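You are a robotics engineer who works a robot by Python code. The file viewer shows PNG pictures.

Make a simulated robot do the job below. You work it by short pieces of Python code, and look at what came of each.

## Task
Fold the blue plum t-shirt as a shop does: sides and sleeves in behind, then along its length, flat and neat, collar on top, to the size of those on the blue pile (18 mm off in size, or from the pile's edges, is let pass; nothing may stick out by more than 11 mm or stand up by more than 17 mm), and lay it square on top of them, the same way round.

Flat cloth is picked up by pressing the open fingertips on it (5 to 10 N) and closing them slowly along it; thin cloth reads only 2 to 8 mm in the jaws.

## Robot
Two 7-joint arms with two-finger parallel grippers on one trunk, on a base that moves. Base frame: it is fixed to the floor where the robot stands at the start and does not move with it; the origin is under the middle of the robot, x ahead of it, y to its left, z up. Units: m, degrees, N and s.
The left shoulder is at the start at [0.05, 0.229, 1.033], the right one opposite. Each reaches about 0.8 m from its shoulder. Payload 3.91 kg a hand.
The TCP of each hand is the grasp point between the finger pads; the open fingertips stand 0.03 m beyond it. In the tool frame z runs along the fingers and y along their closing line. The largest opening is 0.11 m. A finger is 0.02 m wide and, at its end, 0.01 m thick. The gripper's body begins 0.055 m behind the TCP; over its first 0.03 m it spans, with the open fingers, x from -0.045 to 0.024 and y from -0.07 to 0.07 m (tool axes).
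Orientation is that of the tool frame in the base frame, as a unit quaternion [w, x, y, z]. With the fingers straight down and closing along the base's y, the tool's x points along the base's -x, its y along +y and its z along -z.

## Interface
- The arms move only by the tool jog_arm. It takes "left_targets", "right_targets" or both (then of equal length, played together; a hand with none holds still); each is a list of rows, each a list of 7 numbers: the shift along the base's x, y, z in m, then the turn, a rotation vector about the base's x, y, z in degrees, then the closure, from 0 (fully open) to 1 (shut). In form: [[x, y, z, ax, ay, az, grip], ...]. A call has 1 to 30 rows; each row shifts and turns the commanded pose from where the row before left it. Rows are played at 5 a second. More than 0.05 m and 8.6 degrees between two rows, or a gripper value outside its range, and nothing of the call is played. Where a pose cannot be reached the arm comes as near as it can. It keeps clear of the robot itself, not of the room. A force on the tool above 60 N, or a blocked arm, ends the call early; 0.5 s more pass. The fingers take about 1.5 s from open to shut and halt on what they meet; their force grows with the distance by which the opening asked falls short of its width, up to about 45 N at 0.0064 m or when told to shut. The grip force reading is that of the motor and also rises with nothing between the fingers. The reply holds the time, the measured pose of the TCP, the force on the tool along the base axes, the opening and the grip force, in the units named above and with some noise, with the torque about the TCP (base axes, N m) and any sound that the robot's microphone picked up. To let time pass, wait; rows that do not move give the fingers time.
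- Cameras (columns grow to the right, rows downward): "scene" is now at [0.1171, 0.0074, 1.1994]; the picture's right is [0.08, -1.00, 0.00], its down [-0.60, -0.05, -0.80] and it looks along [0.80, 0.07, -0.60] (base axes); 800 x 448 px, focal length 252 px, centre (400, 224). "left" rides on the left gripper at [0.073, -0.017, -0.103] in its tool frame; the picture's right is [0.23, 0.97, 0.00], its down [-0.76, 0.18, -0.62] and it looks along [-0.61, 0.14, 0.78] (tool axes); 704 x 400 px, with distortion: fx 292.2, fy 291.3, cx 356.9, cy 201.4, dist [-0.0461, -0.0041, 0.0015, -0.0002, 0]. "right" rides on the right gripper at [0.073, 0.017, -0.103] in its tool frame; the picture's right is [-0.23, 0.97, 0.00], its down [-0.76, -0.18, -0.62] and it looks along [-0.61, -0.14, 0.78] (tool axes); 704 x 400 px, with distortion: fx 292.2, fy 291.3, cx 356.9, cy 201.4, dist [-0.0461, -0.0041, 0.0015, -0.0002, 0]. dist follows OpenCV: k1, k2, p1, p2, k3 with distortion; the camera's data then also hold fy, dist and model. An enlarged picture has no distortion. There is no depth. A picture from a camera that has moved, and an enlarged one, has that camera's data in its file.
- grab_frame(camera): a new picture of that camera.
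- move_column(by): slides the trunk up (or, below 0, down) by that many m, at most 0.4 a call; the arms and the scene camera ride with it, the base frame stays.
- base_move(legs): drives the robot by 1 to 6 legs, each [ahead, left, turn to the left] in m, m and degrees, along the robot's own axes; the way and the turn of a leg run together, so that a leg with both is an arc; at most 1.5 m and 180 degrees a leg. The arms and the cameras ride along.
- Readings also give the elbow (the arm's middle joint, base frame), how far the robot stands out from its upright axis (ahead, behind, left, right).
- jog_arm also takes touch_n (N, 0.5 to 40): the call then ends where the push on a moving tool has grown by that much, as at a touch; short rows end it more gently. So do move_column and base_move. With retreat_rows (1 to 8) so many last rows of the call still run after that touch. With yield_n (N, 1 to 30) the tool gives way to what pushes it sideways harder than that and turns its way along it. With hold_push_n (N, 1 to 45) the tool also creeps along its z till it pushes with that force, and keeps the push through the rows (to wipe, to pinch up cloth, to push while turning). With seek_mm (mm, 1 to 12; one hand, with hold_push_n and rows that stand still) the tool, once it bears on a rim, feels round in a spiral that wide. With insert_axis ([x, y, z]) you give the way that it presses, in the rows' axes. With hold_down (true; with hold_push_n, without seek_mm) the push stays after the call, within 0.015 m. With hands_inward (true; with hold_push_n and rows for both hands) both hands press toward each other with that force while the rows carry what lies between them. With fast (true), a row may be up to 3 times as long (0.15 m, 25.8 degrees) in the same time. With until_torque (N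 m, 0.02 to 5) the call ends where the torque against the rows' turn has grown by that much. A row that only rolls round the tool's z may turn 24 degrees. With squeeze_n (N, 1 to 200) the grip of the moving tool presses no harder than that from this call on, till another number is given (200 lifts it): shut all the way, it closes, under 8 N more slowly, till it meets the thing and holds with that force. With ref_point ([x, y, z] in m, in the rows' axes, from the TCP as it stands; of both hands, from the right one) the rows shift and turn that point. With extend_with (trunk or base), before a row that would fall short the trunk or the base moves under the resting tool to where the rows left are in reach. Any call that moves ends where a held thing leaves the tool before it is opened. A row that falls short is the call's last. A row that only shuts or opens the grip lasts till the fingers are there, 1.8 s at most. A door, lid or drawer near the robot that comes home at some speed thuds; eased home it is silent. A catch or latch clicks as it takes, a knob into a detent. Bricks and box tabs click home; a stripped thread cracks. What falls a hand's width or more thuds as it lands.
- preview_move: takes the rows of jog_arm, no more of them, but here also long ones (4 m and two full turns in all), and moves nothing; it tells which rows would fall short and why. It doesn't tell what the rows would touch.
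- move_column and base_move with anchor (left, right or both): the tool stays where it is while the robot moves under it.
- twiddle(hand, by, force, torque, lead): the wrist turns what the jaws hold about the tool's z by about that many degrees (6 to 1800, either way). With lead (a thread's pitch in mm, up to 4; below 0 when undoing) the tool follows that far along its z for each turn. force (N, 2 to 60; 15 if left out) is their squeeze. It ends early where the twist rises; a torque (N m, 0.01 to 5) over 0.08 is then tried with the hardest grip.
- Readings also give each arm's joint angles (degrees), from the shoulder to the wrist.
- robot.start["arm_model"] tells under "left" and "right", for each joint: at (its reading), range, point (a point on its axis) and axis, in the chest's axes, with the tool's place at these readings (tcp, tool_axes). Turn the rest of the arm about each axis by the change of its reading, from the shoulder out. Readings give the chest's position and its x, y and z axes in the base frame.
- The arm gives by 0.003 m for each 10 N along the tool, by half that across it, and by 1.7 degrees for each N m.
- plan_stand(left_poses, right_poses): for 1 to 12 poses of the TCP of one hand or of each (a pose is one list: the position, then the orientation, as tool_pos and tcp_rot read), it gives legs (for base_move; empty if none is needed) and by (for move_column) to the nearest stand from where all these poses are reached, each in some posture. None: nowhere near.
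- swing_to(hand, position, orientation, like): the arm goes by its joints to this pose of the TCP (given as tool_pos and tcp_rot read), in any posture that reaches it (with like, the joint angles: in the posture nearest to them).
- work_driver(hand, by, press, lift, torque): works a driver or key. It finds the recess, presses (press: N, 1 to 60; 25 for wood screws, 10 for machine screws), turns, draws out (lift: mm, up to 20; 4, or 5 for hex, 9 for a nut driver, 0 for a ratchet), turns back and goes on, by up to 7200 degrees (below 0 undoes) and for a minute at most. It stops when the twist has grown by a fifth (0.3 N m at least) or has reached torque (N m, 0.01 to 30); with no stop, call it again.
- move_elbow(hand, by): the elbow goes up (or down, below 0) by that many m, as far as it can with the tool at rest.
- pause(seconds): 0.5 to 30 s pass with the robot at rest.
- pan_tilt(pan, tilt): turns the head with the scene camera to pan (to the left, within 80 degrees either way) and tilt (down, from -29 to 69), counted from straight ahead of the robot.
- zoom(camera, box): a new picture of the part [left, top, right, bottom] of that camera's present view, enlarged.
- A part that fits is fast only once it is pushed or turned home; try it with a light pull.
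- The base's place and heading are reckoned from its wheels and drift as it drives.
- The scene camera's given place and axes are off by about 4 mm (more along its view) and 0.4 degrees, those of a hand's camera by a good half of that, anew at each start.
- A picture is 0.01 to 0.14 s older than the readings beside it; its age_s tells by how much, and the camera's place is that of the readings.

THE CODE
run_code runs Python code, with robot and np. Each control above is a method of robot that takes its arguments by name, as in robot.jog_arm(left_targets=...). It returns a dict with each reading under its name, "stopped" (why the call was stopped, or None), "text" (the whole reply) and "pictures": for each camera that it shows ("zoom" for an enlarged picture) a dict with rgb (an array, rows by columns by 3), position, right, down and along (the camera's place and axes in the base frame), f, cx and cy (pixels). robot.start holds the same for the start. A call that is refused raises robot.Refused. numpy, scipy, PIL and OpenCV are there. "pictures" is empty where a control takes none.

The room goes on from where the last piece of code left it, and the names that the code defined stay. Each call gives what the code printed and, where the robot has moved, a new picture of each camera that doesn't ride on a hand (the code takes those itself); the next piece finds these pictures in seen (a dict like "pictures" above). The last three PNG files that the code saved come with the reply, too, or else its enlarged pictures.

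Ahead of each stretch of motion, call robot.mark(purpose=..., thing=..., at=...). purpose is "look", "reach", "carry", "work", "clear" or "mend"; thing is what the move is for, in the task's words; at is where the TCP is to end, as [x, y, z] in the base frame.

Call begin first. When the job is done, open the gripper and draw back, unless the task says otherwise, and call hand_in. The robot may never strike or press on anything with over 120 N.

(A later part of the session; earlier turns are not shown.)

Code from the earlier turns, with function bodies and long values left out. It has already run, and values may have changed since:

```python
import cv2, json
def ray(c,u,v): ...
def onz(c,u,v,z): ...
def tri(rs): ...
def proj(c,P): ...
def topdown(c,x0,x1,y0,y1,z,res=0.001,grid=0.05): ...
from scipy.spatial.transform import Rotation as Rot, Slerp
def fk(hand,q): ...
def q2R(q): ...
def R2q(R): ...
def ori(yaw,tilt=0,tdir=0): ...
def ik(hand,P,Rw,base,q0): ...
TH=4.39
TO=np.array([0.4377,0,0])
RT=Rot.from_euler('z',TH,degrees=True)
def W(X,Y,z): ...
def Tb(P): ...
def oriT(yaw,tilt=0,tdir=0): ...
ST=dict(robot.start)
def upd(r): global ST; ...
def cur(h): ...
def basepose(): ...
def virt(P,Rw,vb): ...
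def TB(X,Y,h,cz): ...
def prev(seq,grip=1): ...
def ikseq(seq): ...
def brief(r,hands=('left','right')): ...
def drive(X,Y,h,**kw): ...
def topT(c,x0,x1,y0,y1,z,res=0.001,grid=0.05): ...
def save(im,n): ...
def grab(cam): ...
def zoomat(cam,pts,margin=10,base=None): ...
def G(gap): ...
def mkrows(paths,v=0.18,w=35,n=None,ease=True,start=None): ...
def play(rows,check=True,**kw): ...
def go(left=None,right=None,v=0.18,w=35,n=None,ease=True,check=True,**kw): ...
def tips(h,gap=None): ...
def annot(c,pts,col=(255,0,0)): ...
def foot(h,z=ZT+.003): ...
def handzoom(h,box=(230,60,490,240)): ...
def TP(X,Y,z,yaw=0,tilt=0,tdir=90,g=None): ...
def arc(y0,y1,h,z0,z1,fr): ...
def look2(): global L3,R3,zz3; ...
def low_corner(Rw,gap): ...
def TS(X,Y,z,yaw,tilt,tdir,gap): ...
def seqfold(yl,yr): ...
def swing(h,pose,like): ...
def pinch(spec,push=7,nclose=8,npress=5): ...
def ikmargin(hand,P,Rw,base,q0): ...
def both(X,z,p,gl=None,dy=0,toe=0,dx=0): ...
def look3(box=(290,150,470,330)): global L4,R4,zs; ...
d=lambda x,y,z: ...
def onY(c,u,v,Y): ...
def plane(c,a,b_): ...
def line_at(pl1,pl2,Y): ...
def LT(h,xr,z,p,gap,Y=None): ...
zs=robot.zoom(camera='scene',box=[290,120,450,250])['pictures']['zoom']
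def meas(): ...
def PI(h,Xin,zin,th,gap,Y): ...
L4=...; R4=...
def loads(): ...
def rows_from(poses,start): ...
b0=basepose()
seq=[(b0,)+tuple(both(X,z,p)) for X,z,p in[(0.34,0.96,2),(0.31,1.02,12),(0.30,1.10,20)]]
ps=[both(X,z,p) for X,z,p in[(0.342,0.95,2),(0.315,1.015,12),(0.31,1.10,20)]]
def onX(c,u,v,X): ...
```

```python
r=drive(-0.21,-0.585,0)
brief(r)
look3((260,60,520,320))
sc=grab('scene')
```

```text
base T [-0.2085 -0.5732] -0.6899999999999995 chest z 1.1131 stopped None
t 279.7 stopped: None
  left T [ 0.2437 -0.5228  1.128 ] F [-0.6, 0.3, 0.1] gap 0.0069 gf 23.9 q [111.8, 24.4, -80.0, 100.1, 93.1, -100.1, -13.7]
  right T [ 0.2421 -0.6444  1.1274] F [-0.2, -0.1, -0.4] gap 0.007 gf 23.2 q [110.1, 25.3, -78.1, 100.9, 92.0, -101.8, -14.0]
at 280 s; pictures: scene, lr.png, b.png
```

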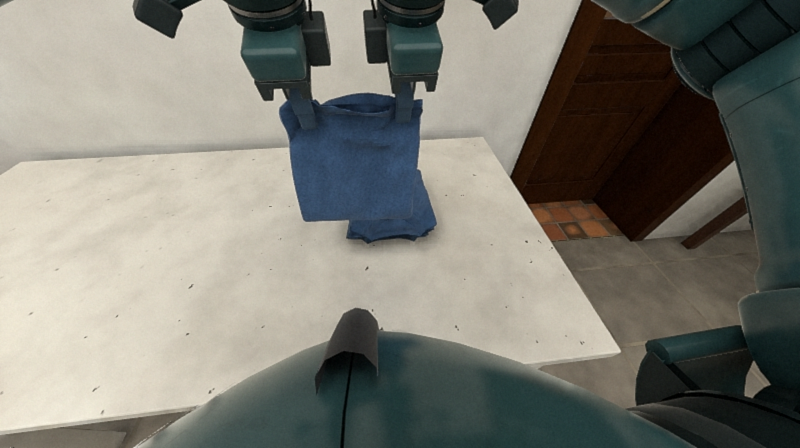

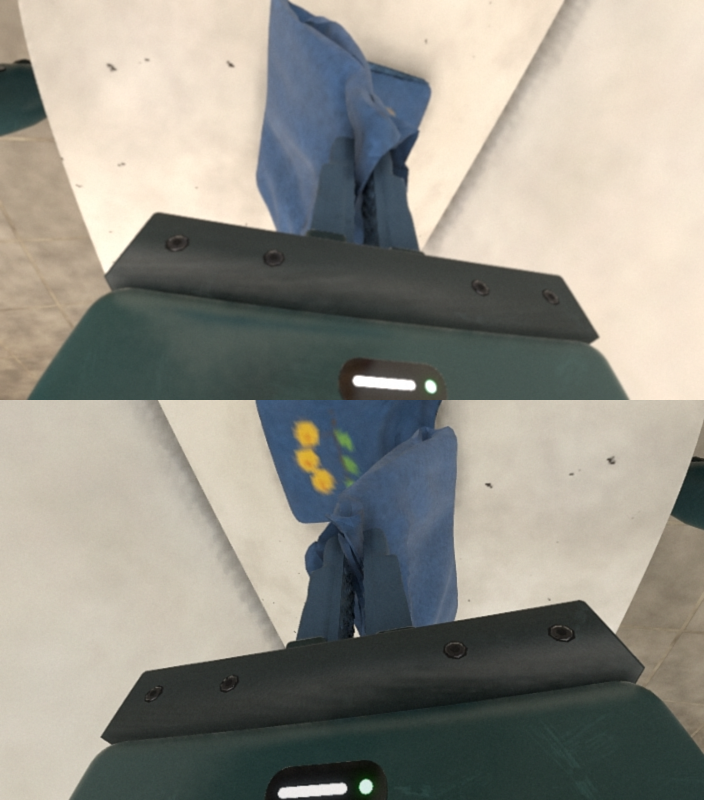

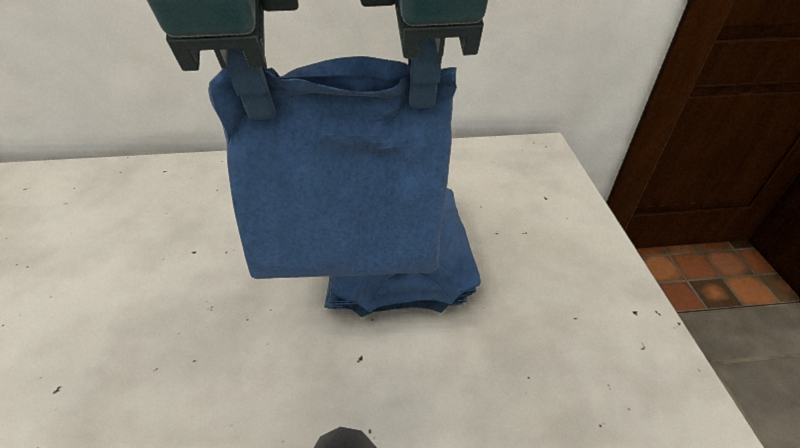

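```python
zp=robot.zoom(camera='scene',box=[325,155,465,255])['pictures']['zoom']
save(zp['rgb'],'b.png')
save(np.hstack([topT(c_,0.18,0.56,-0.80,-0.44,0.838,0.0008,0.02) for c_ in(L4,R4,zp)]),'top.png')
sc=grab('scene')
for uv in[(619,353),(483,138),(525,365),(20,428),(150,412),(22,162),(280,148)]: print(uv,Tb(onz(sc,*uv,0.801)))
```

```text
(619, 353) [-0.0327 -0.9708  0.801 ]
(483, 138) [ 0.6759 -1.0032  0.801 ]
(525, 365) [-0.0259 -0.8052  0.801 ]
(20, 428) [ 0.0067 -0.0541  0.801 ]
(150, 412) [-0.0011 -0.2283  0.801 ]
(22, 162) [0.7542 0.4956 0.801 ]
(280, 148) [ 0.7163 -0.2994  0.801 ]
at 280 s; pictures: b.png, top.png
```

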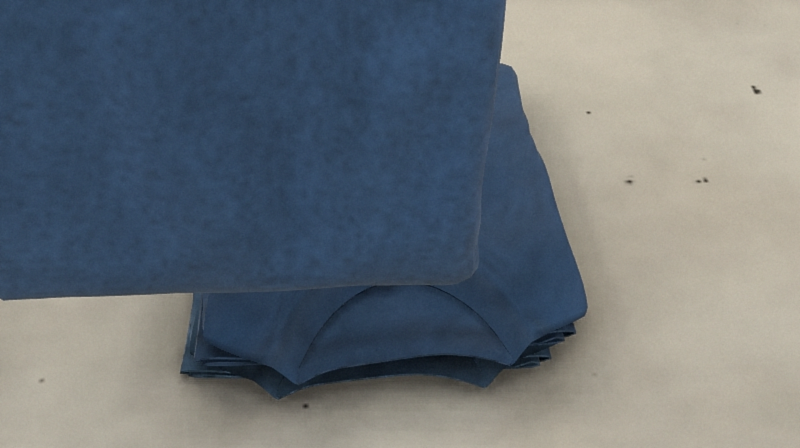

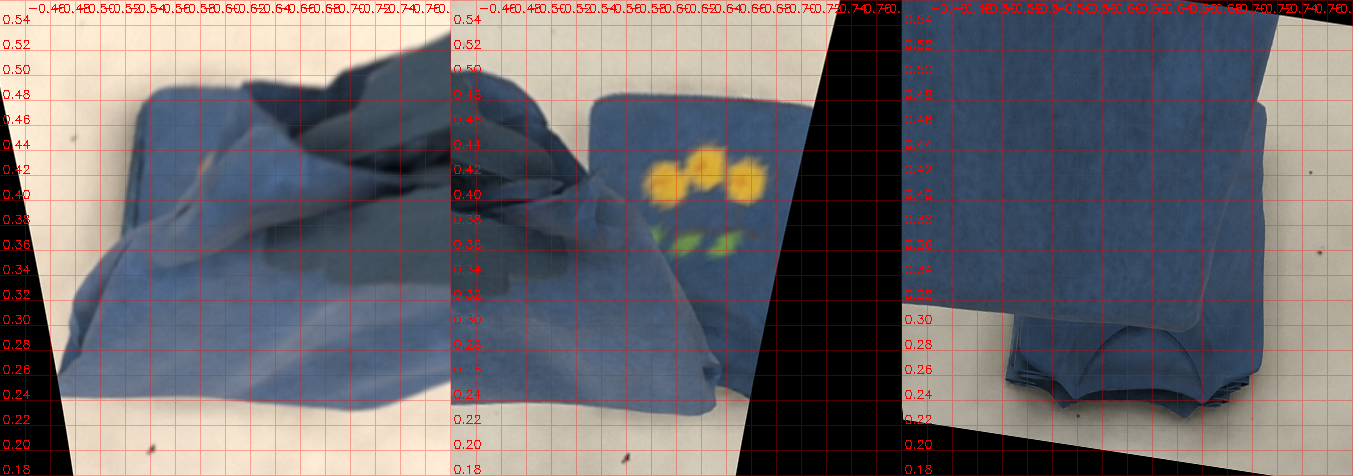

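```python
corner=onz(sc,619,353,0.801)
TH_old,RT_old,TO_old=TH,RT,TO
TH=4.39-2.5;RT=Rot.from_euler('z',TH,degrees=True)
TO=np.r_[(corner-RT.apply([0,-0.95,0]))[:2],0]
b=basepose();print('base',Tb([b[0],b[1],0]),b[2]-TH)
for h in('left','right'): print(h,[Tb(t) for t in tips(h)])
ims=[topT(c_,0.20,0.54,-0.76,-0.46,0.838,0.0007,0.02) for c_ in(L4,R4,zp)]
save(np.hstack(ims),'top.png')
for nm,uv,z in[('neckL',(297,383),.831),('neckR',(509,365),.831),('shR',(586,316),.838),('shL',(205,345),.838),('farR',(512,67),.836),('bot neckL',(279,399),.808),('bot neckR',(486,388),.808),('bot cornerL',(181,374),.803)]: print(nm,Tb(onz(zp,*uv,z)))
```

```text
base [-0.1929 -0.5604  0.    ] 1.8100000000000005
left [array([ 0.2638, -0.4901,  1.0987]), array([ 0.2703, -0.4899,  1.1011])]
right [array([ 0.274 , -0.6116,  1.1005]), array([ 0.2675, -0.6118,  1.0981])]
neckL [ 0.2627 -0.5449  0.831 ]
neckR [ 0.2628 -0.6492  0.831 ]
shR [ 0.2845 -0.6915  0.838 ]
shL [ 0.2858 -0.501   0.838 ]
farR [ 0.4981 -0.6884  0.836 ]
bot neckL [ 0.2717 -0.5342  0.808 ]
bot neckR [ 0.2675 -0.6394  0.808 ]
bot cornerL [ 0.2975 -0.4834  0.803 ]
at 280 s; pictures: top.png
```

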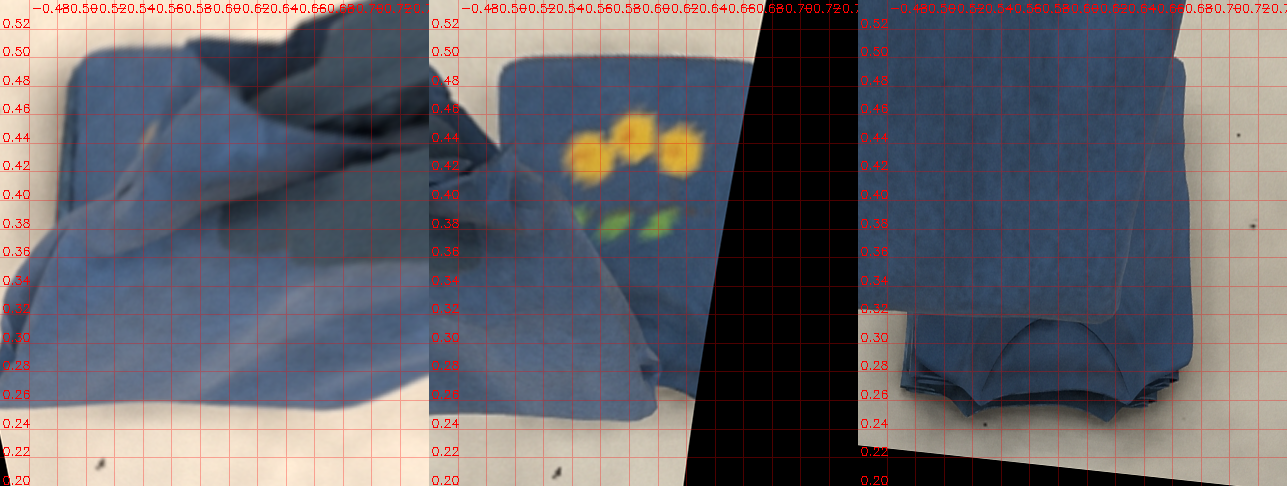

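```python
zq=robot.zoom(camera='scene',box=[255,80,455,240])['pictures']['zoom'];save(zq['rgb'],'b.png')
zl=handzoom('left',(190,0,490,240));zr=handzoom('right',(240,0,540,240))
save(np.vstack([zl['rgb'],zr['rgb']]),'lr.png')
print(zl['rgb'].shape,zq['rgb'].shape)
```

```text
(397, 704, 3) (448, 800, 3)
at 280 s; pictures: b.png, lr.png
```

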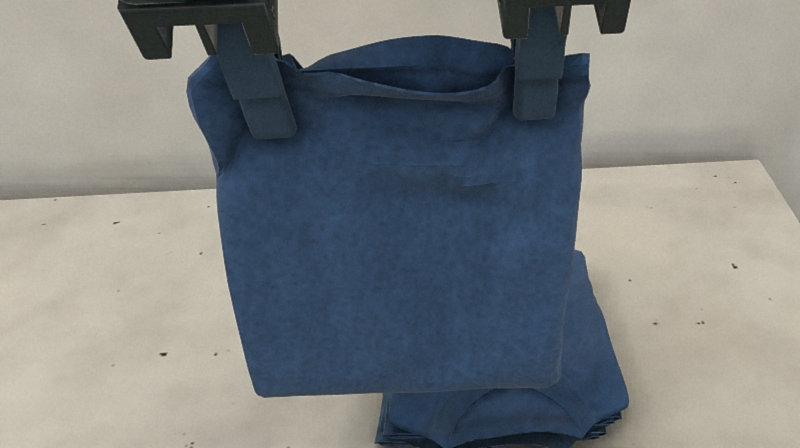

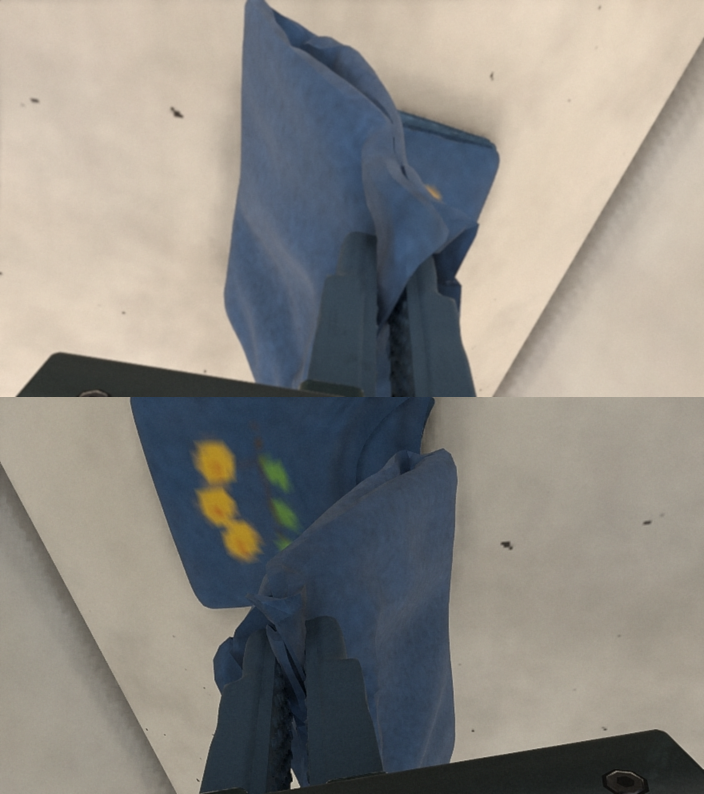

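```python
for nm,rs in[('BL s+l',[ray(zq,258,395),ray(zl,252,2)]),('BL s+r',[ray(zq,258,395),ray(zr,452,358)]),('BL l+r',[ray(zl,252,2),ray(zr,452,358)]),('BR s+r',[ray(zq,555,384),ray(zr,450,55)]),('BR s+l',[ray(zq,555,384),ray(zl,224,298)]),('BR l+r',[ray(zl,224,298),ray(zr,450,55)])]:
    p,e=tri(rs);print(nm,Tb(p),np.round(e,4))
for h,uv,s_ in[('left',(273,138),-1),('right',(534,119),1)]:
    p,Rw=cur(h);t=Tb(p+Rw.apply([0,s_*(0.0035+0.008),0.03]));print(h,t,onX(zq,*uv,t[0]))
for X in(0.25,0.26):
  for uv in[(258,395),(555,384),(232,290),(570,280),(216,175),(582,160)]: print(X,uv,onX(zq,*uv,X))
```

```text
BL s+l [ 0.2428 -0.4378  0.9332] [0.0073 0.0073]
BL s+r [ 0.2342 -0.4317  0.9414] [0.0042 0.0042]
BL l+r [ 0.2387 -0.4418  0.9587] [0.0041 0.0041]
BR s+r [ 0.2431 -0.6271  0.9144] [0.0033 0.0033]
BR s+l [ 0.2422 -0.627   0.9231] [0.0054 0.0054]
BR l+r [ 0.2429 -0.6319  0.9242] [0.0021 0.0021]
left [ 0.2563 -0.4904  1.0959] [ 0.2563 -0.481   1.0933]
right [ 0.26   -0.612   1.0953] [ 0.26   -0.6101  1.0944]
0.25 (258, 395) [ 0.25   -0.427   0.9207]
0.25 (555, 384) [ 0.25   -0.6251  0.909 ]
0.25 (232, 290) [ 0.25   -0.4366  1.0078]
0.25 (570, 280) [ 0.25   -0.6314  0.9986]
0.25 (216, 175) [ 0.25   -0.4503  1.0789]
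0.25 (582, 160) [ 0.25   -0.6341  1.0761]
0.26 (258, 395) [ 0.26   -0.4228  0.9105]
0.26 (555, 384) [ 0.26   -0.6268  0.8984]
0.26 (232, 290) [ 0.26   -0.4326  1.0001]
0.26 (570, 280) [ 0.26   -0.6333  0.9906]
0.26 (216, 175) [ 0.26   -0.4468  1.0734]
0.26 (582, 160) [ 0.26   -0.636   1.0705]
at 280 s; pictures: none, as the robot has not moved
```

```python
YL,YR=-0.542,-0.664
SK=0.006
def lay(X,z,p,phi,g=None,dy=0):
    s_,c_=np.sin(np.radians(phi)),np.cos(np.radians(phi))
    return TP(X+SK*s_,YL+dy,z-SK*c_,-90,p,0,g),TP(X-SK*s_,YR+dy,z+SK*c_,90,p,0,g)
def go2(ps,**kw): return go(left=[p[0] for p in ps],right=[p[1] for p in ps],**kw)
robot.mark(purpose='carry',thing='folded blue plum t-shirt onto the blue pile',at=[float(x) for x in W(0.31,-0.60,0.88)])
r=go2([lay(0.40,1.085,31,0,dy=0.015),lay(0.48,1.055,38,0,dy=0.002),lay(0.505,1.03,42,0)],v=0.09,w=20)
look3((310,80,470,260))
```

```text
t 284.0 stopped: None
  left T [ 0.4855 -0.5413  1.0458] F [-0.9, 0.3, 0.6] gap 0.0067 gf 23.7 q [98.9, 4.1, -90.8, 57.4, 63.6, -69.2, -33.1]
  right T [ 0.4855 -0.6633  1.0581] F [-0.1, 0.3, -0.4] gap 0.0067 gf 22.1 q [97.9, 23.4, -86.8, 72.7, 61.7, -72.1, -35.2]
at 285 s; pictures: scene, lr.png, b.png
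```

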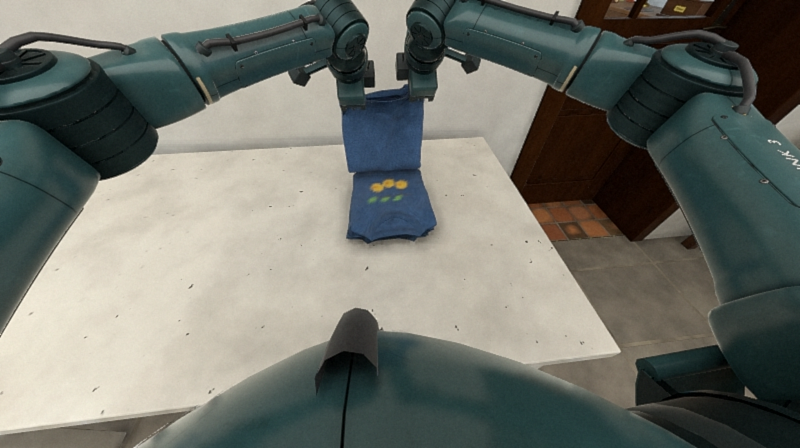

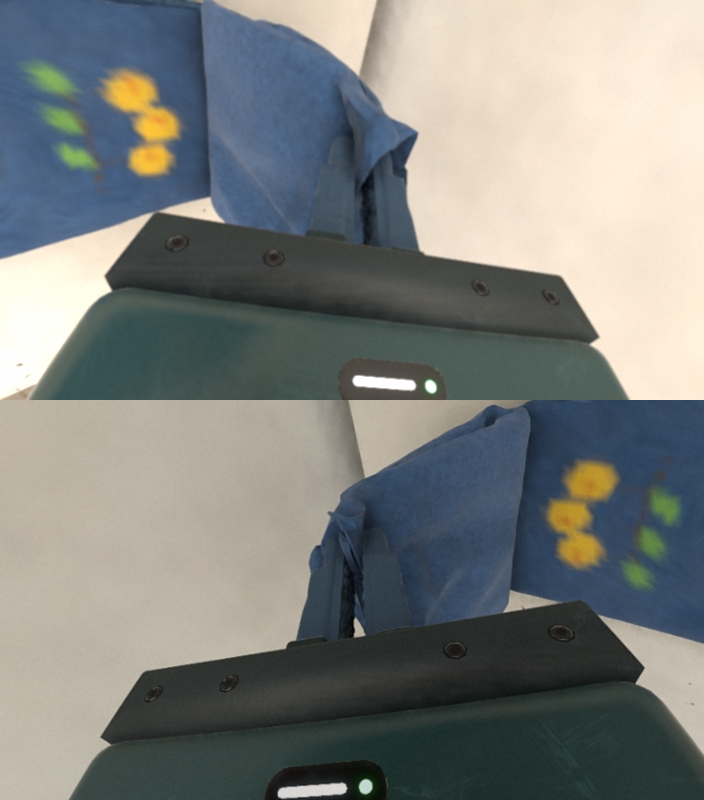

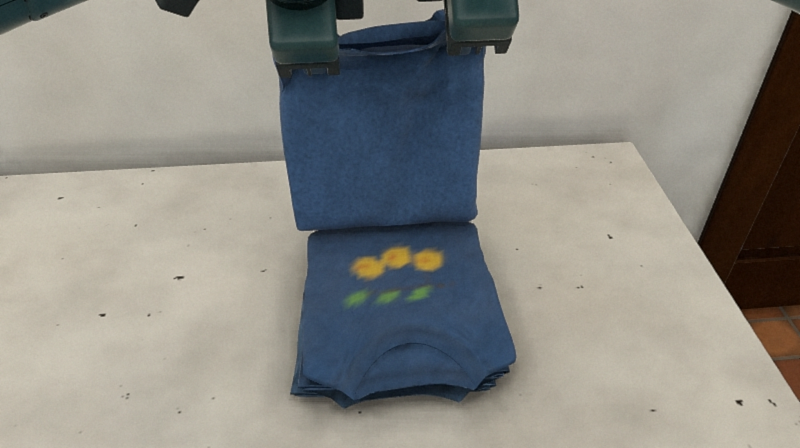

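```python
zq=robot.zoom(camera='scene',box=[330,135,445,200])['pictures']['zoom'];save(zq['rgb'],'b.png')
ZPILE=robot.zoom(camera='scene',box=[310,155,470,250])['pictures']['zoom']
save(np.hstack([topT(c_,0.22,0.56,-0.74,-0.46,0.838,0.0007,0.02) for c_ in(L4,R4,ZPILE)]),'top.png')
```

```text
at 286 s; pictures: b.png, top.png
```

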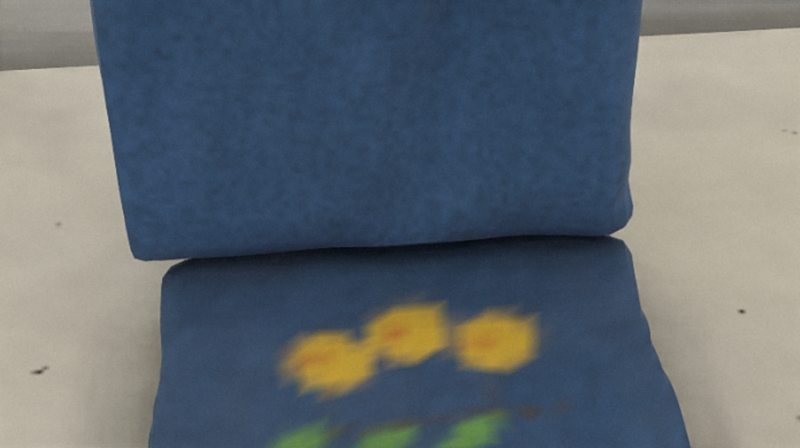

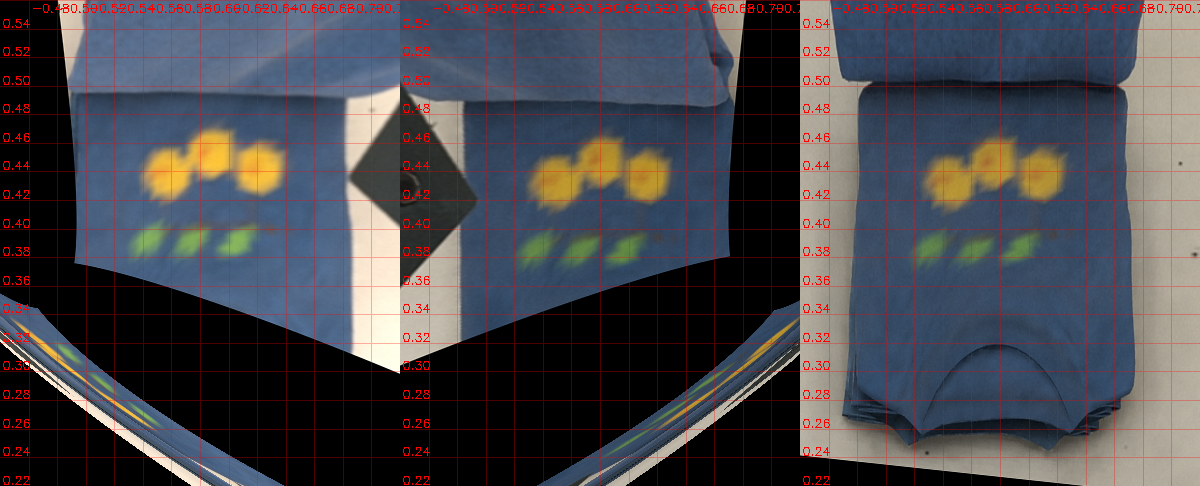

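```python
YL,YR=-0.543,-0.665
r=go2([lay(0.511,1.020,44,0),lay(0.497,1.008,47,10),lay(0.462,0.992,51,25),lay(0.412,0.950,57,45),lay(0.368,0.906,63,70)],v=0.06,w=15)
look3((310,140,470,260))
save(np.hstack([topT(c_,0.22,0.56,-0.74,-0.46,0.858,0.0007,0.02) for c_ in(L4,R4,zs)]),'top.png')
```

```text
t 291.3 stopped: None
  left T [ 0.3464 -0.5426  0.9182] F [-1.0, 0.1, 0.9] gap 0.0067 gf 22.7 q [88.6, 15.2, -108.8, 104.9, 19.1, -81.0, 15.9]
  right T [ 0.3352 -0.6647  0.9216] F [0.2, -0.1, -0.4] gap 0.0066 gf 21.7 q [82.6, 37.8, -102.7, 119.6, 12.2, -80.9, 8.8]
at 292 s; pictures: scene, lr.png, b.png, top.png
```

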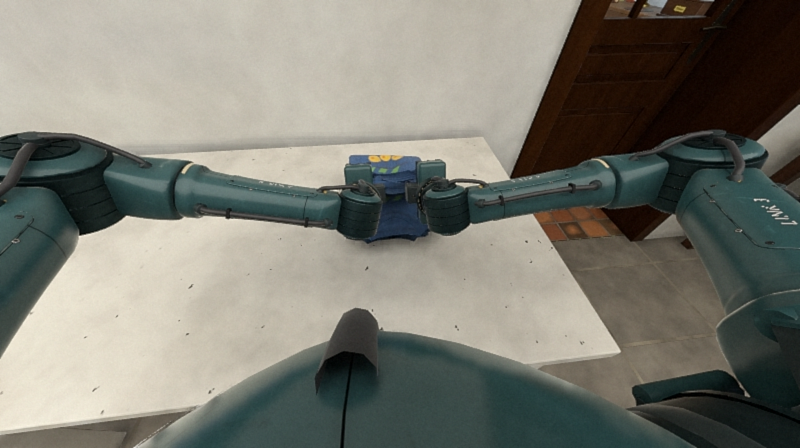

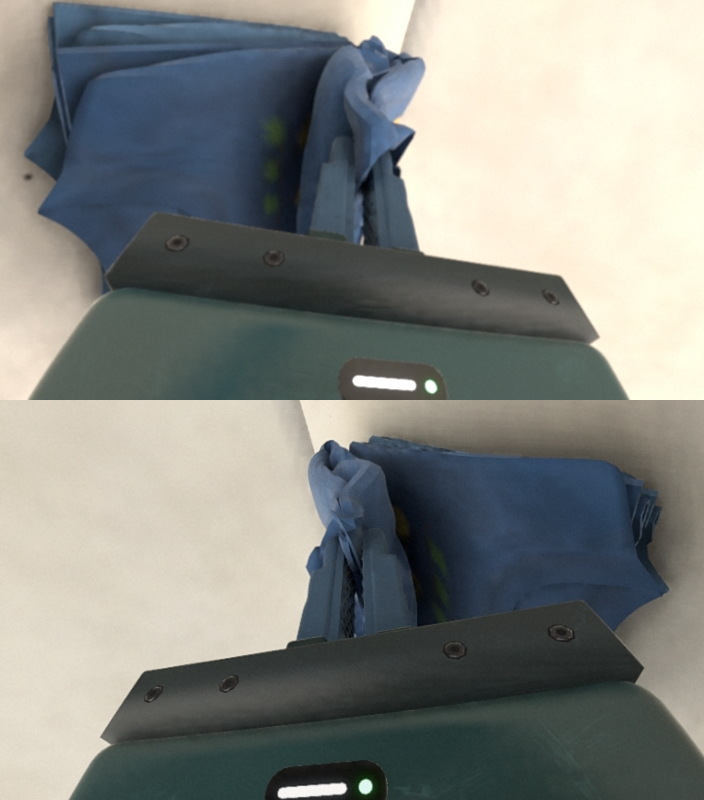

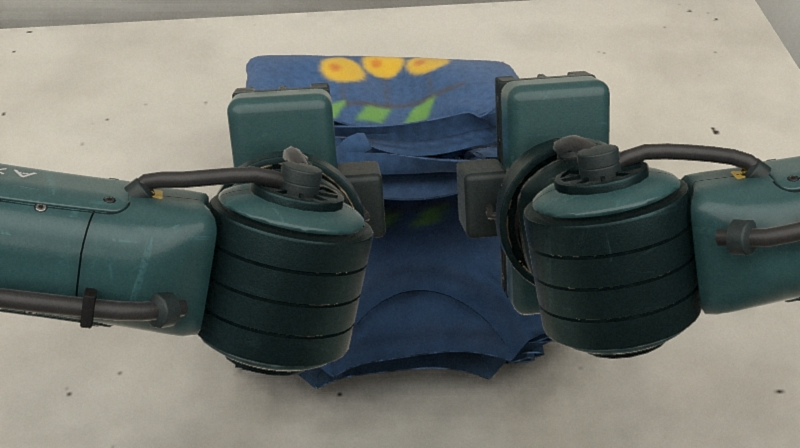

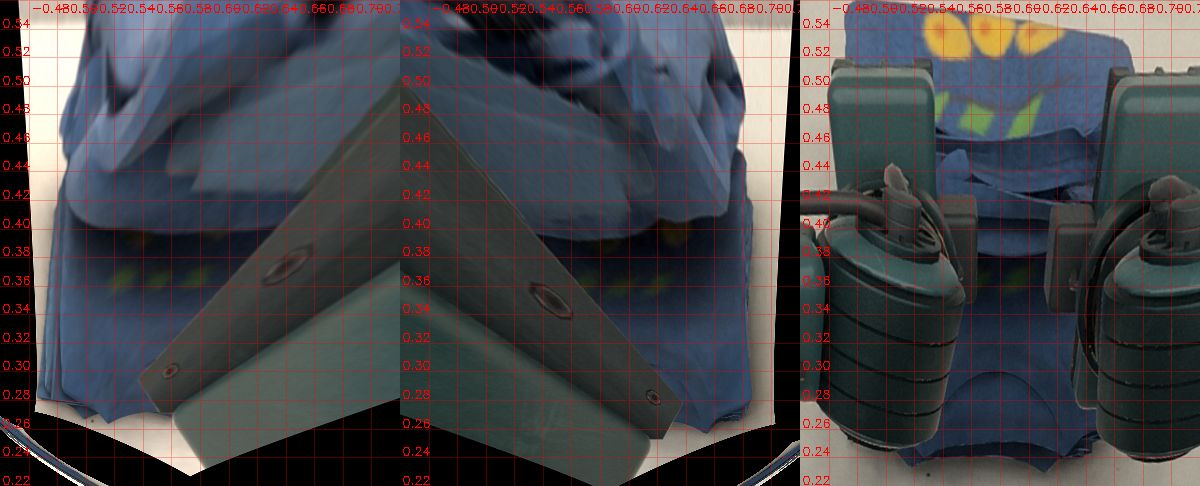

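```python
zq=robot.zoom(camera='scene',box=[335,145,445,210])['pictures']['zoom'];save(zq['rgb'],'b.png')
zl=handzoom('left',(240,10,480,190));zr=handzoom('right',(240,10,480,190))
save(np.vstack([zl['rgb'],zr['rgb']]),'lr.png')
print(Tb(zl['position']),Tb(zr['position']),Tb(zq['position']))
```

```text
[ 0.2472 -0.4691  0.9485] [ 0.2359 -0.7382  0.9534] [-0.0831 -0.5692  1.2634]
at 296 s; pictures: b.png, lr.png
```

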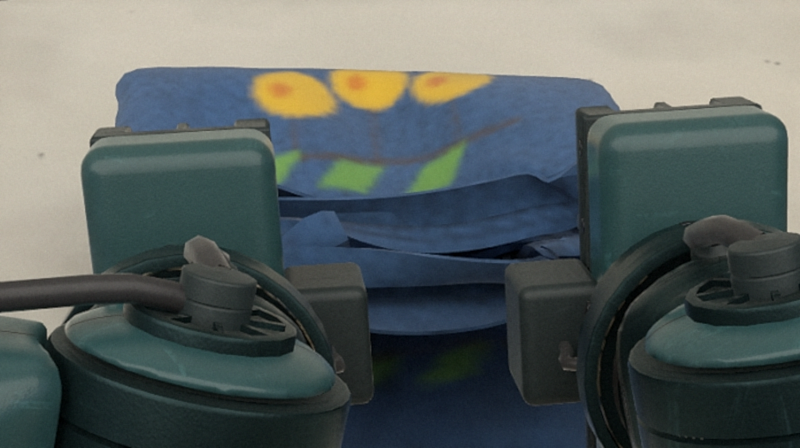

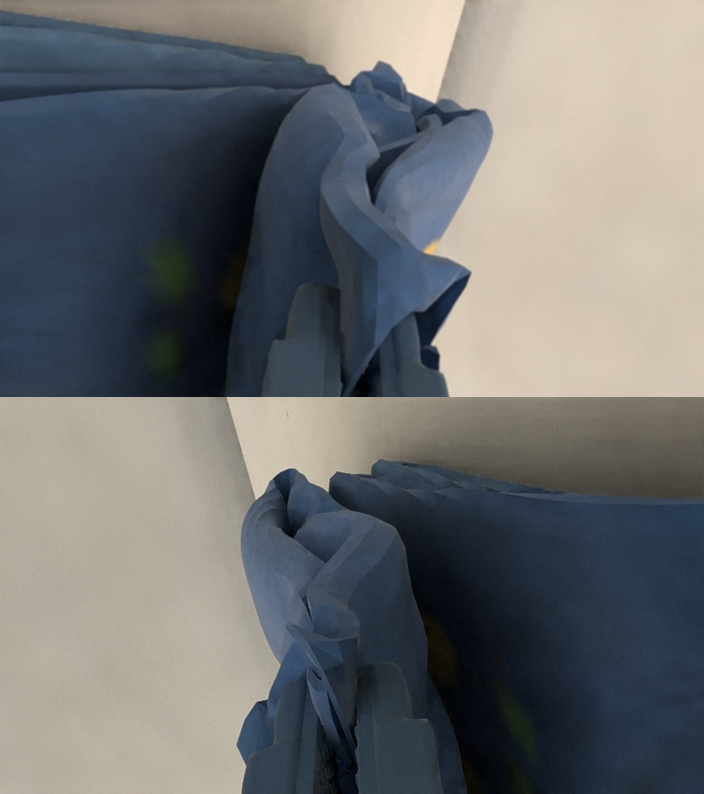

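```python
for nm,rs in[('L top',[ray(zq,122,72),ray(zl,490,115)]),('R top',[ray(zq,605,85),ray(zr,245,123)]),('R corner',[ray(zq,618,105),ray(zr,285,74)])]:
    p,e=tri(rs);print(nm,Tb(p),np.round(e,4))
for z in(0.83,0.84,0.85,0.86,0.87,0.88):
    print(z,'L tip',Tb(onz(zl,385,63,z)),'R corner',Tb(onz(zr,288,72,z)),'R pile',Tb(onz(zr,335,77,z)),'L pile',Tb(onz(zl,335,78,z)))
def mark_pts(c,pts):
    im=c['rgb'].copy()
    for i,P in enumerate(pts):
        uv=proj(c,np.array([W(*P)]))[0];cv2.circle(im,(int(uv[0]),int(uv[1])),3,(255,0,0),-1);cv2.putText(im,str(i),(int(uv[0])+4,int(uv[1])),0,0.5,(255,255,0),1)
    return im
pl=[(0.508,-0.51,z) for z in(0.83,0.85,0.87,0.89)]+[(0.528,-0.51,z) for z in(0.83,0.85,0.87)]
pr=[(0.501,-0.697,z) for z in(0.83,0.85,0.87,0.89)]+[(0.521,-0.697,z) for z in(0.83,0.85,0.87)]
save(np.vstack([mark_pts(zl,pl),mark_pts(zr,pr)]),'lr.png')
```

```text
L top [ 0.4896 -0.5047  0.8983] [0.0045 0.0045]
R top [ 0.5016 -0.6866  0.8761] [0.001 0.001]
R corner [ 0.5273 -0.6963  0.8466] [0.0016 0.0016]
0.83 L tip [ 0.5447 -0.5118  0.83  ] R corner [ 0.5636 -0.6903  0.83  ] R pile [ 0.5097 -0.6905  0.83  ] L pile [ 0.4965 -0.5156  0.83  ]
0.84 L tip [ 0.5196 -0.5082  0.84  ] R corner [ 0.5371 -0.6942  0.84  ] R pile [ 0.4875 -0.6944  0.84  ] L pile [ 0.4755 -0.5117  0.84  ]
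0.85 L tip [ 0.4945 -0.5046  0.85  ] R corner [ 0.5105 -0.6981  0.85  ] R pile [ 0.4653 -0.6983  0.85  ] L pile [ 0.4544 -0.5077  0.85  ]
0.86 L tip [ 0.4694 -0.501   0.86  ] R corner [ 0.484 -0.702  0.86 ] R pile [ 0.4431 -0.7021  0.86  ] L pile [ 0.4334 -0.5038  0.86  ]
0.87 L tip [ 0.4443 -0.4974  0.87  ] R corner [ 0.4574 -0.7058  0.87  ] R pile [ 0.4209 -0.706   0.87  ] L pile [ 0.4124 -0.4999  0.87  ]
0.88 L tip [ 0.4192 -0.4938  0.88  ] R corner [ 0.4309 -0.7097  0.88  ] R pile [ 0.3987 -0.7098  0.88  ] L pile [ 0.3913 -0.496   0.88  ]
at 296 s; pictures: lr.png
```

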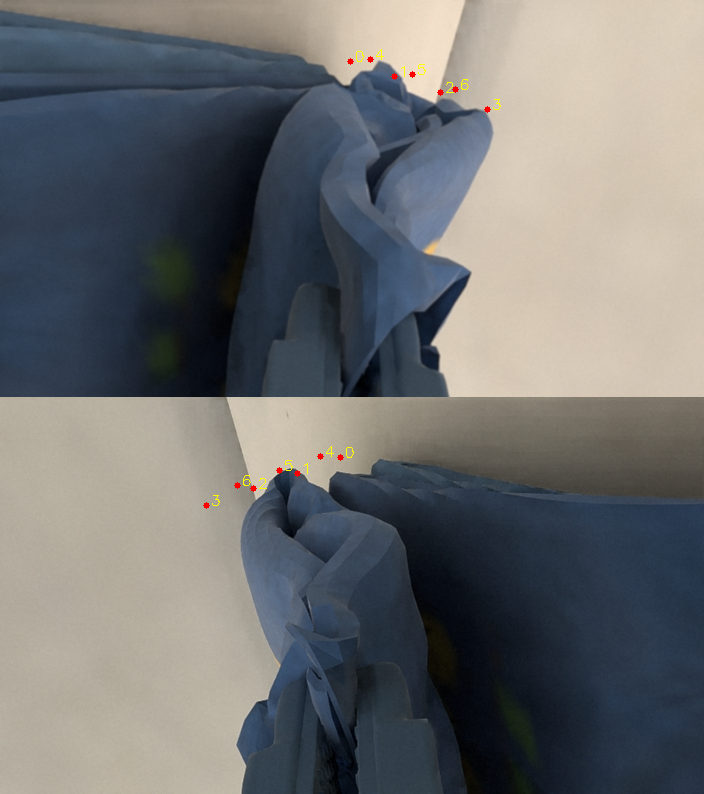

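```python
r=go2([lay(0.345,0.892,67,80),lay(0.324,0.877,70,90)],v=0.04,w=12)
look3((310,140,470,260))
zl=handzoom('left',(240,10,480,190));zr=handzoom('right',(240,10,480,190))
save(np.vstack([mark_pts(zl,pl),mark_pts(zr,pr)]),'lr2.png')
```

```text
t 298.1 stopped: None
  left T [ 0.3011 -0.5434  0.8867] F [-1.2, 0.2, 0.9] gap 0.0067 gf 23.3 q [83.9, 12.9, -115.2, 110.5, 6.6, -91.4, 24.3]
  right T [ 0.29   -0.6648  0.8877] F [0.4, -0.2, -0.3] gap 0.0066 gf 21.4 q [74.9, 37.2, -108.7, 124.8, -6.0, -89.5, 15.8]
at 298 s; pictures: scene, lr.png, b.png, lr2.png
```

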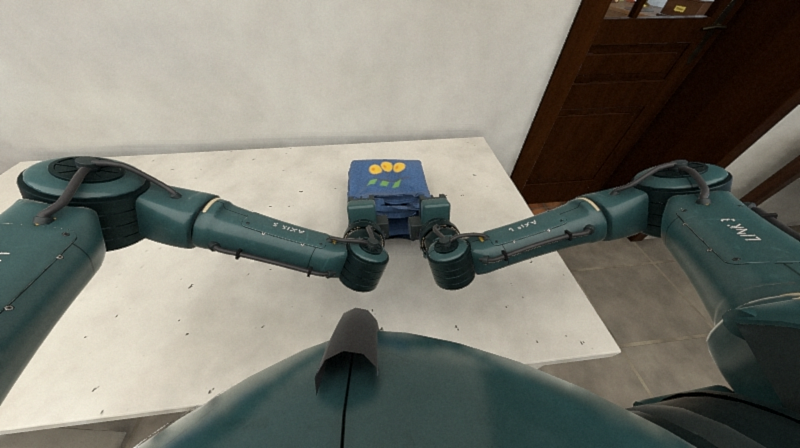

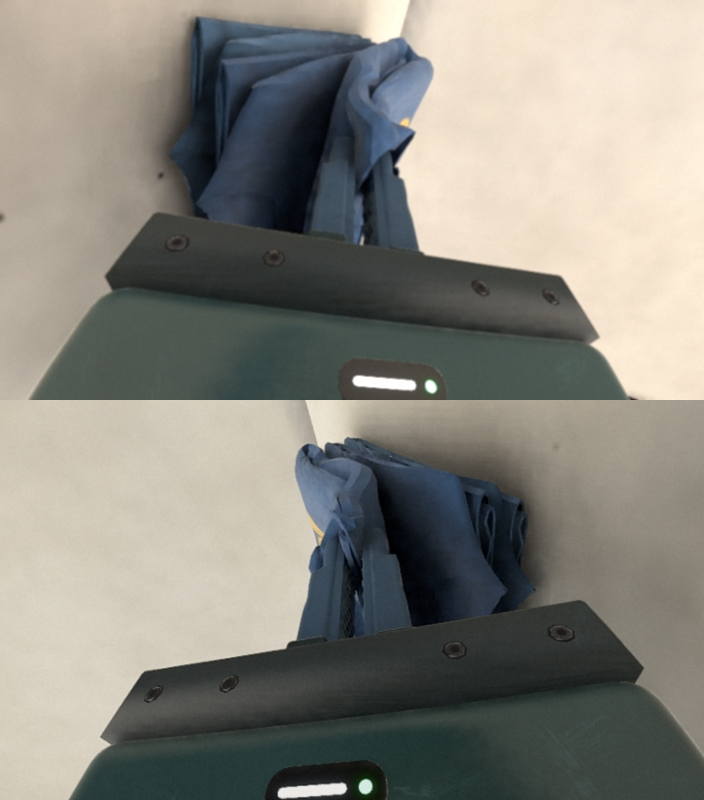

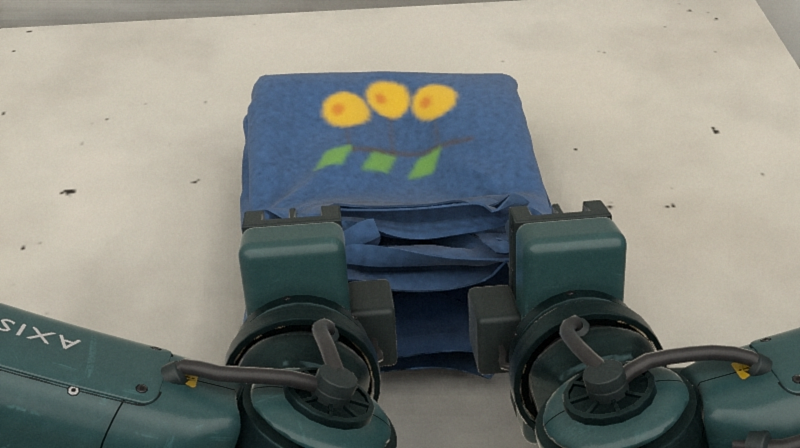

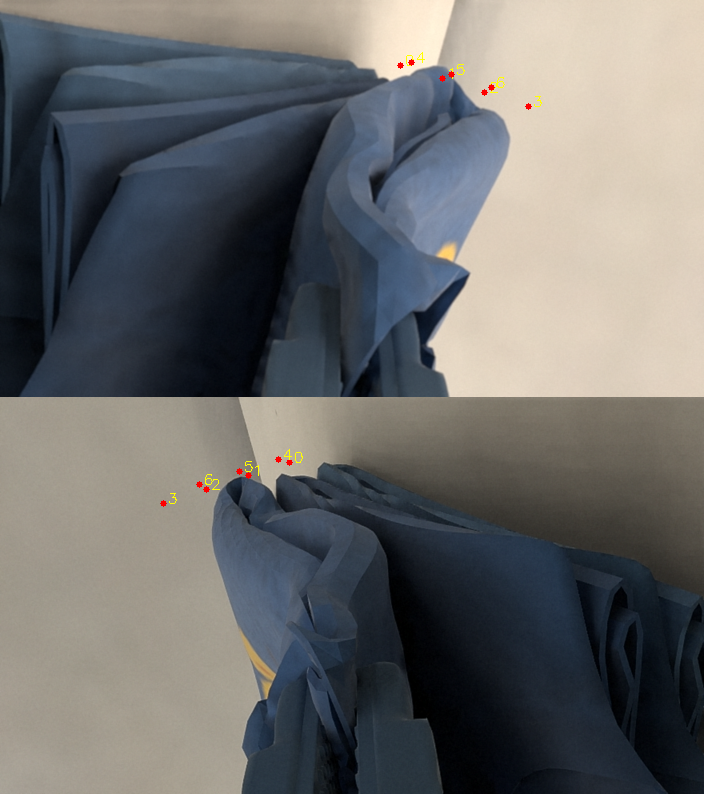

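```python
for nm,rs in[('L top',[ray(zs,258,77),ray(zl,503,118)]),('R top',[ray(zs,511,75),ray(zr,216,115)])]:
    p,e=tri(rs);print(nm,Tb(p),np.round(e,4))
for z in(0.85,0.86,0.87,0.88):
    print(z,'scene L',Tb(onz(zs,262,75,z)),'R',Tb(onz(zs,508,74,z)),'| L low',Tb(onz(zl,440,67,z)),'R low',Tb(onz(zr,235,80,z)))
zq=robot.zoom(camera='scene',box=[335,150,445,235])['pictures']['zoom'];save(zq['rgb'],'b.png')
save(np.hstack([topT(ZPILE,0.22,0.56,-0.74,-0.46,0.838,0.0007,0.02),topT(zs,0.22,0.56,-0.74,-0.46,0.872,0.0007,0.02)]),'top.png')
```

```text
L top [ 0.4858 -0.5094  0.8851] [0.0047 0.0047]
R top [ 0.4982 -0.6867  0.8688] [0.0011 0.0011]
0.85 scene L [ 0.5452 -0.5019  0.85  ] R [ 0.5264 -0.6891  0.85  ] | L low [ 0.4955 -0.5045  0.85  ] R low [ 0.5383 -0.6932  0.85  ]
0.86 scene L [ 0.5299 -0.5035  0.86  ] R [ 0.5116 -0.6862  0.86  ] | L low [ 0.4424 -0.4983  0.86  ] R low [ 0.4756 -0.7013  0.86  ]
0.87 scene L [ 0.5147 -0.5051  0.87  ] R [ 0.4969 -0.6833  0.87  ] | L low [ 0.3894 -0.492   0.87  ] R low [ 0.413  -0.7095  0.87  ]
0.88 scene L [ 0.4995 -0.5068  0.88  ] R [ 0.4821 -0.6804  0.88  ] | L low [ 0.3363 -0.4858  0.88  ] R low [ 0.3503 -0.7176  0.88  ]
at 298 s; pictures: b.png, top.png
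```

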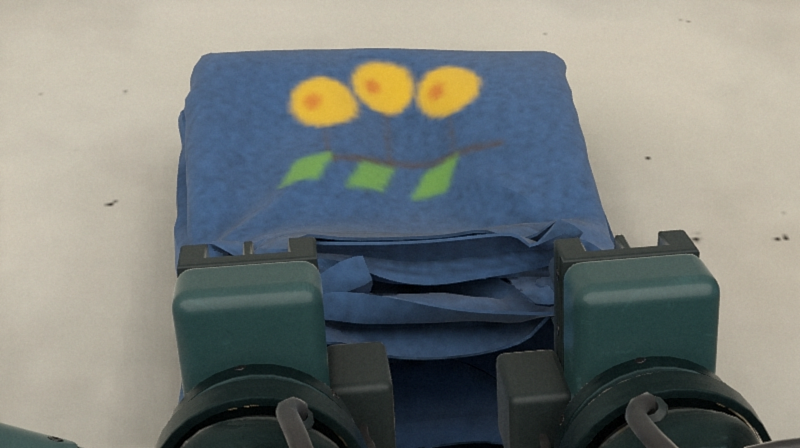

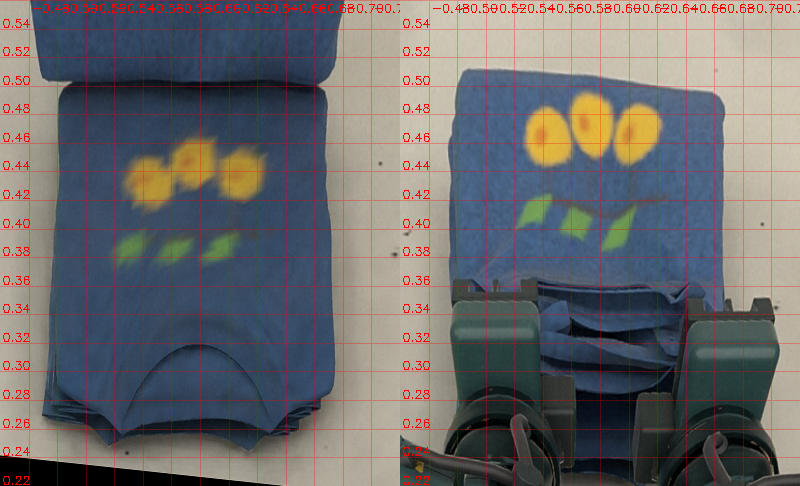

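```python
def layg(XL,XR,z,p,gap,gap0=0.0067,dyl=0,dyr=0):
    # X,z: mid-tip of the shut jaws; the lower finger stays as the jaws open
    o=(max(gap,gap0)-gap0)/2;ox,oz=o*np.cos(np.radians(p)),o*np.sin(np.radians(p));g=1.0 if gap<=gap0 else G(gap)
    return TP(XL+ox,YL+dyl,z+oz,-90,p,0,g),TP(XR+ox,YR+dyr,z+oz,90,p,0,g)
a=layg(0.321,0.316,0.872,72,0);b=layg(0.321,0.316,0.872,72,0.03)
r=go2([a],v=0.025,w=10,ease=False)
robot.mark(purpose='clear',thing='folded blue plum t-shirt on the blue pile',at=[float(x) for x in W(0.20,-0.60,0.90)])
r=go2([b],n=5,ease=False)
look3((335,150,445,235))
zl=handzoom('left',(240,10,480,230));zr=handzoom('right',(240,10,480,230))
save(np.vstack([zl['rgb'],zr['rgb']]),'lr.png')
```

```text
t 299.3 stopped: None
  left T [ 0.2929 -0.5429  0.8814] F [-0.9, -0.1, 1.2] gap 0.0067 gf 22.4 q [82.6, 12.4, -116.8, 111.1, 3.2, -93.8, 26.0]
  right T [ 0.2879 -0.666   0.8815] F [0.0, 0.0, -0.1] gap 0.0066 gf 20.8 q [73.5, 36.8, -110.2, 124.1, -10.2, -90.5, 17.0]
t 300.8 stopped: None
  left T [ 0.2959 -0.5434  0.8926] F [-1.3, 0.3, 0.9] gap 0.0298 gf 0.2 q [83.8, 12.8, -115.6, 111.7, 4.5, -93.6, 24.6]
  right T [ 0.2907 -0.6645  0.8919] F [0.0, 0.0, -0.4] gap 0.0295 gf 0.1 q [75.4, 36.8, -110.0, 124.7, -8.3, -90.5, 17.0]
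at 301 s; pictures: scene, b.png, lr.png
```

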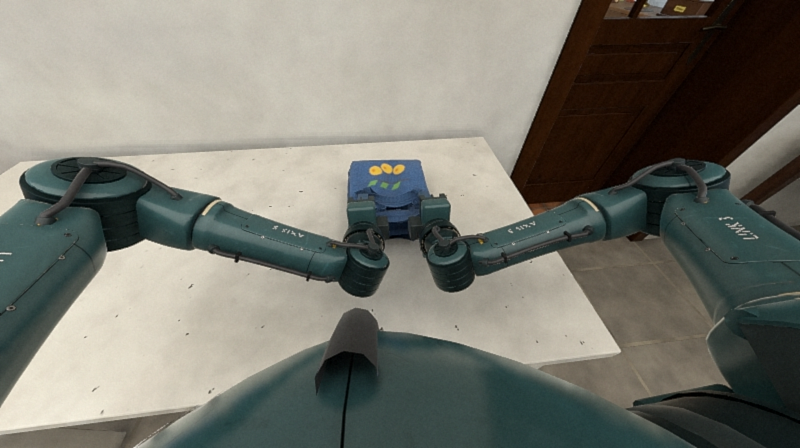

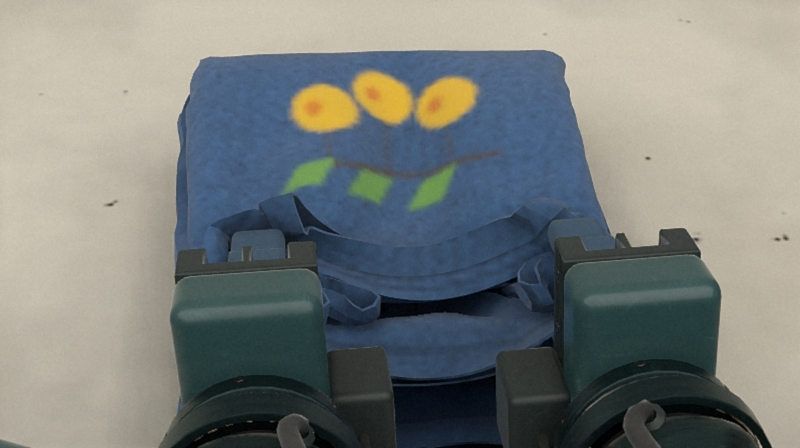

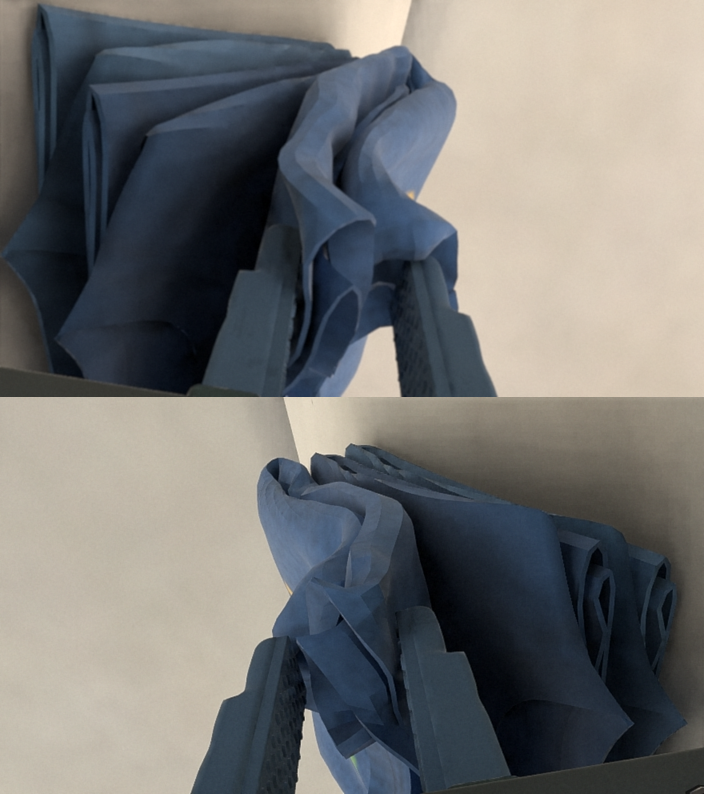

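```python
r=go2([layg(0.285,0.28,0.868,72,0.04),layg(0.235,0.235,0.872,70,0.045)],v=0.04,w=10)
look3((335,150,445,245))
zl=handzoom('left',(240,10,480,230));zr=handzoom('right',(240,10,480,230))
save(np.vstack([zl['rgb'],zr['rgb']]),'lr.png')
```

```text
t 304.1 stopped: None
  left T [ 0.2134 -0.5428  0.8999] F [-1.0, 0.3, 0.9] gap 0.0454 gf 0.0 q [81.9, 10.4, -116.0, 125.1, 5.7, -108.7, 27.2]
  right T [ 0.2135 -0.6651  0.9   ] F [0.2, -0.3, -0.4] gap 0.0442 gf 0.0 q [72.0, 36.1, -111.9, 138.0, -10.9, -104.6, 16.3]
at 304 s; pictures: scene, b.png, lr.png
```

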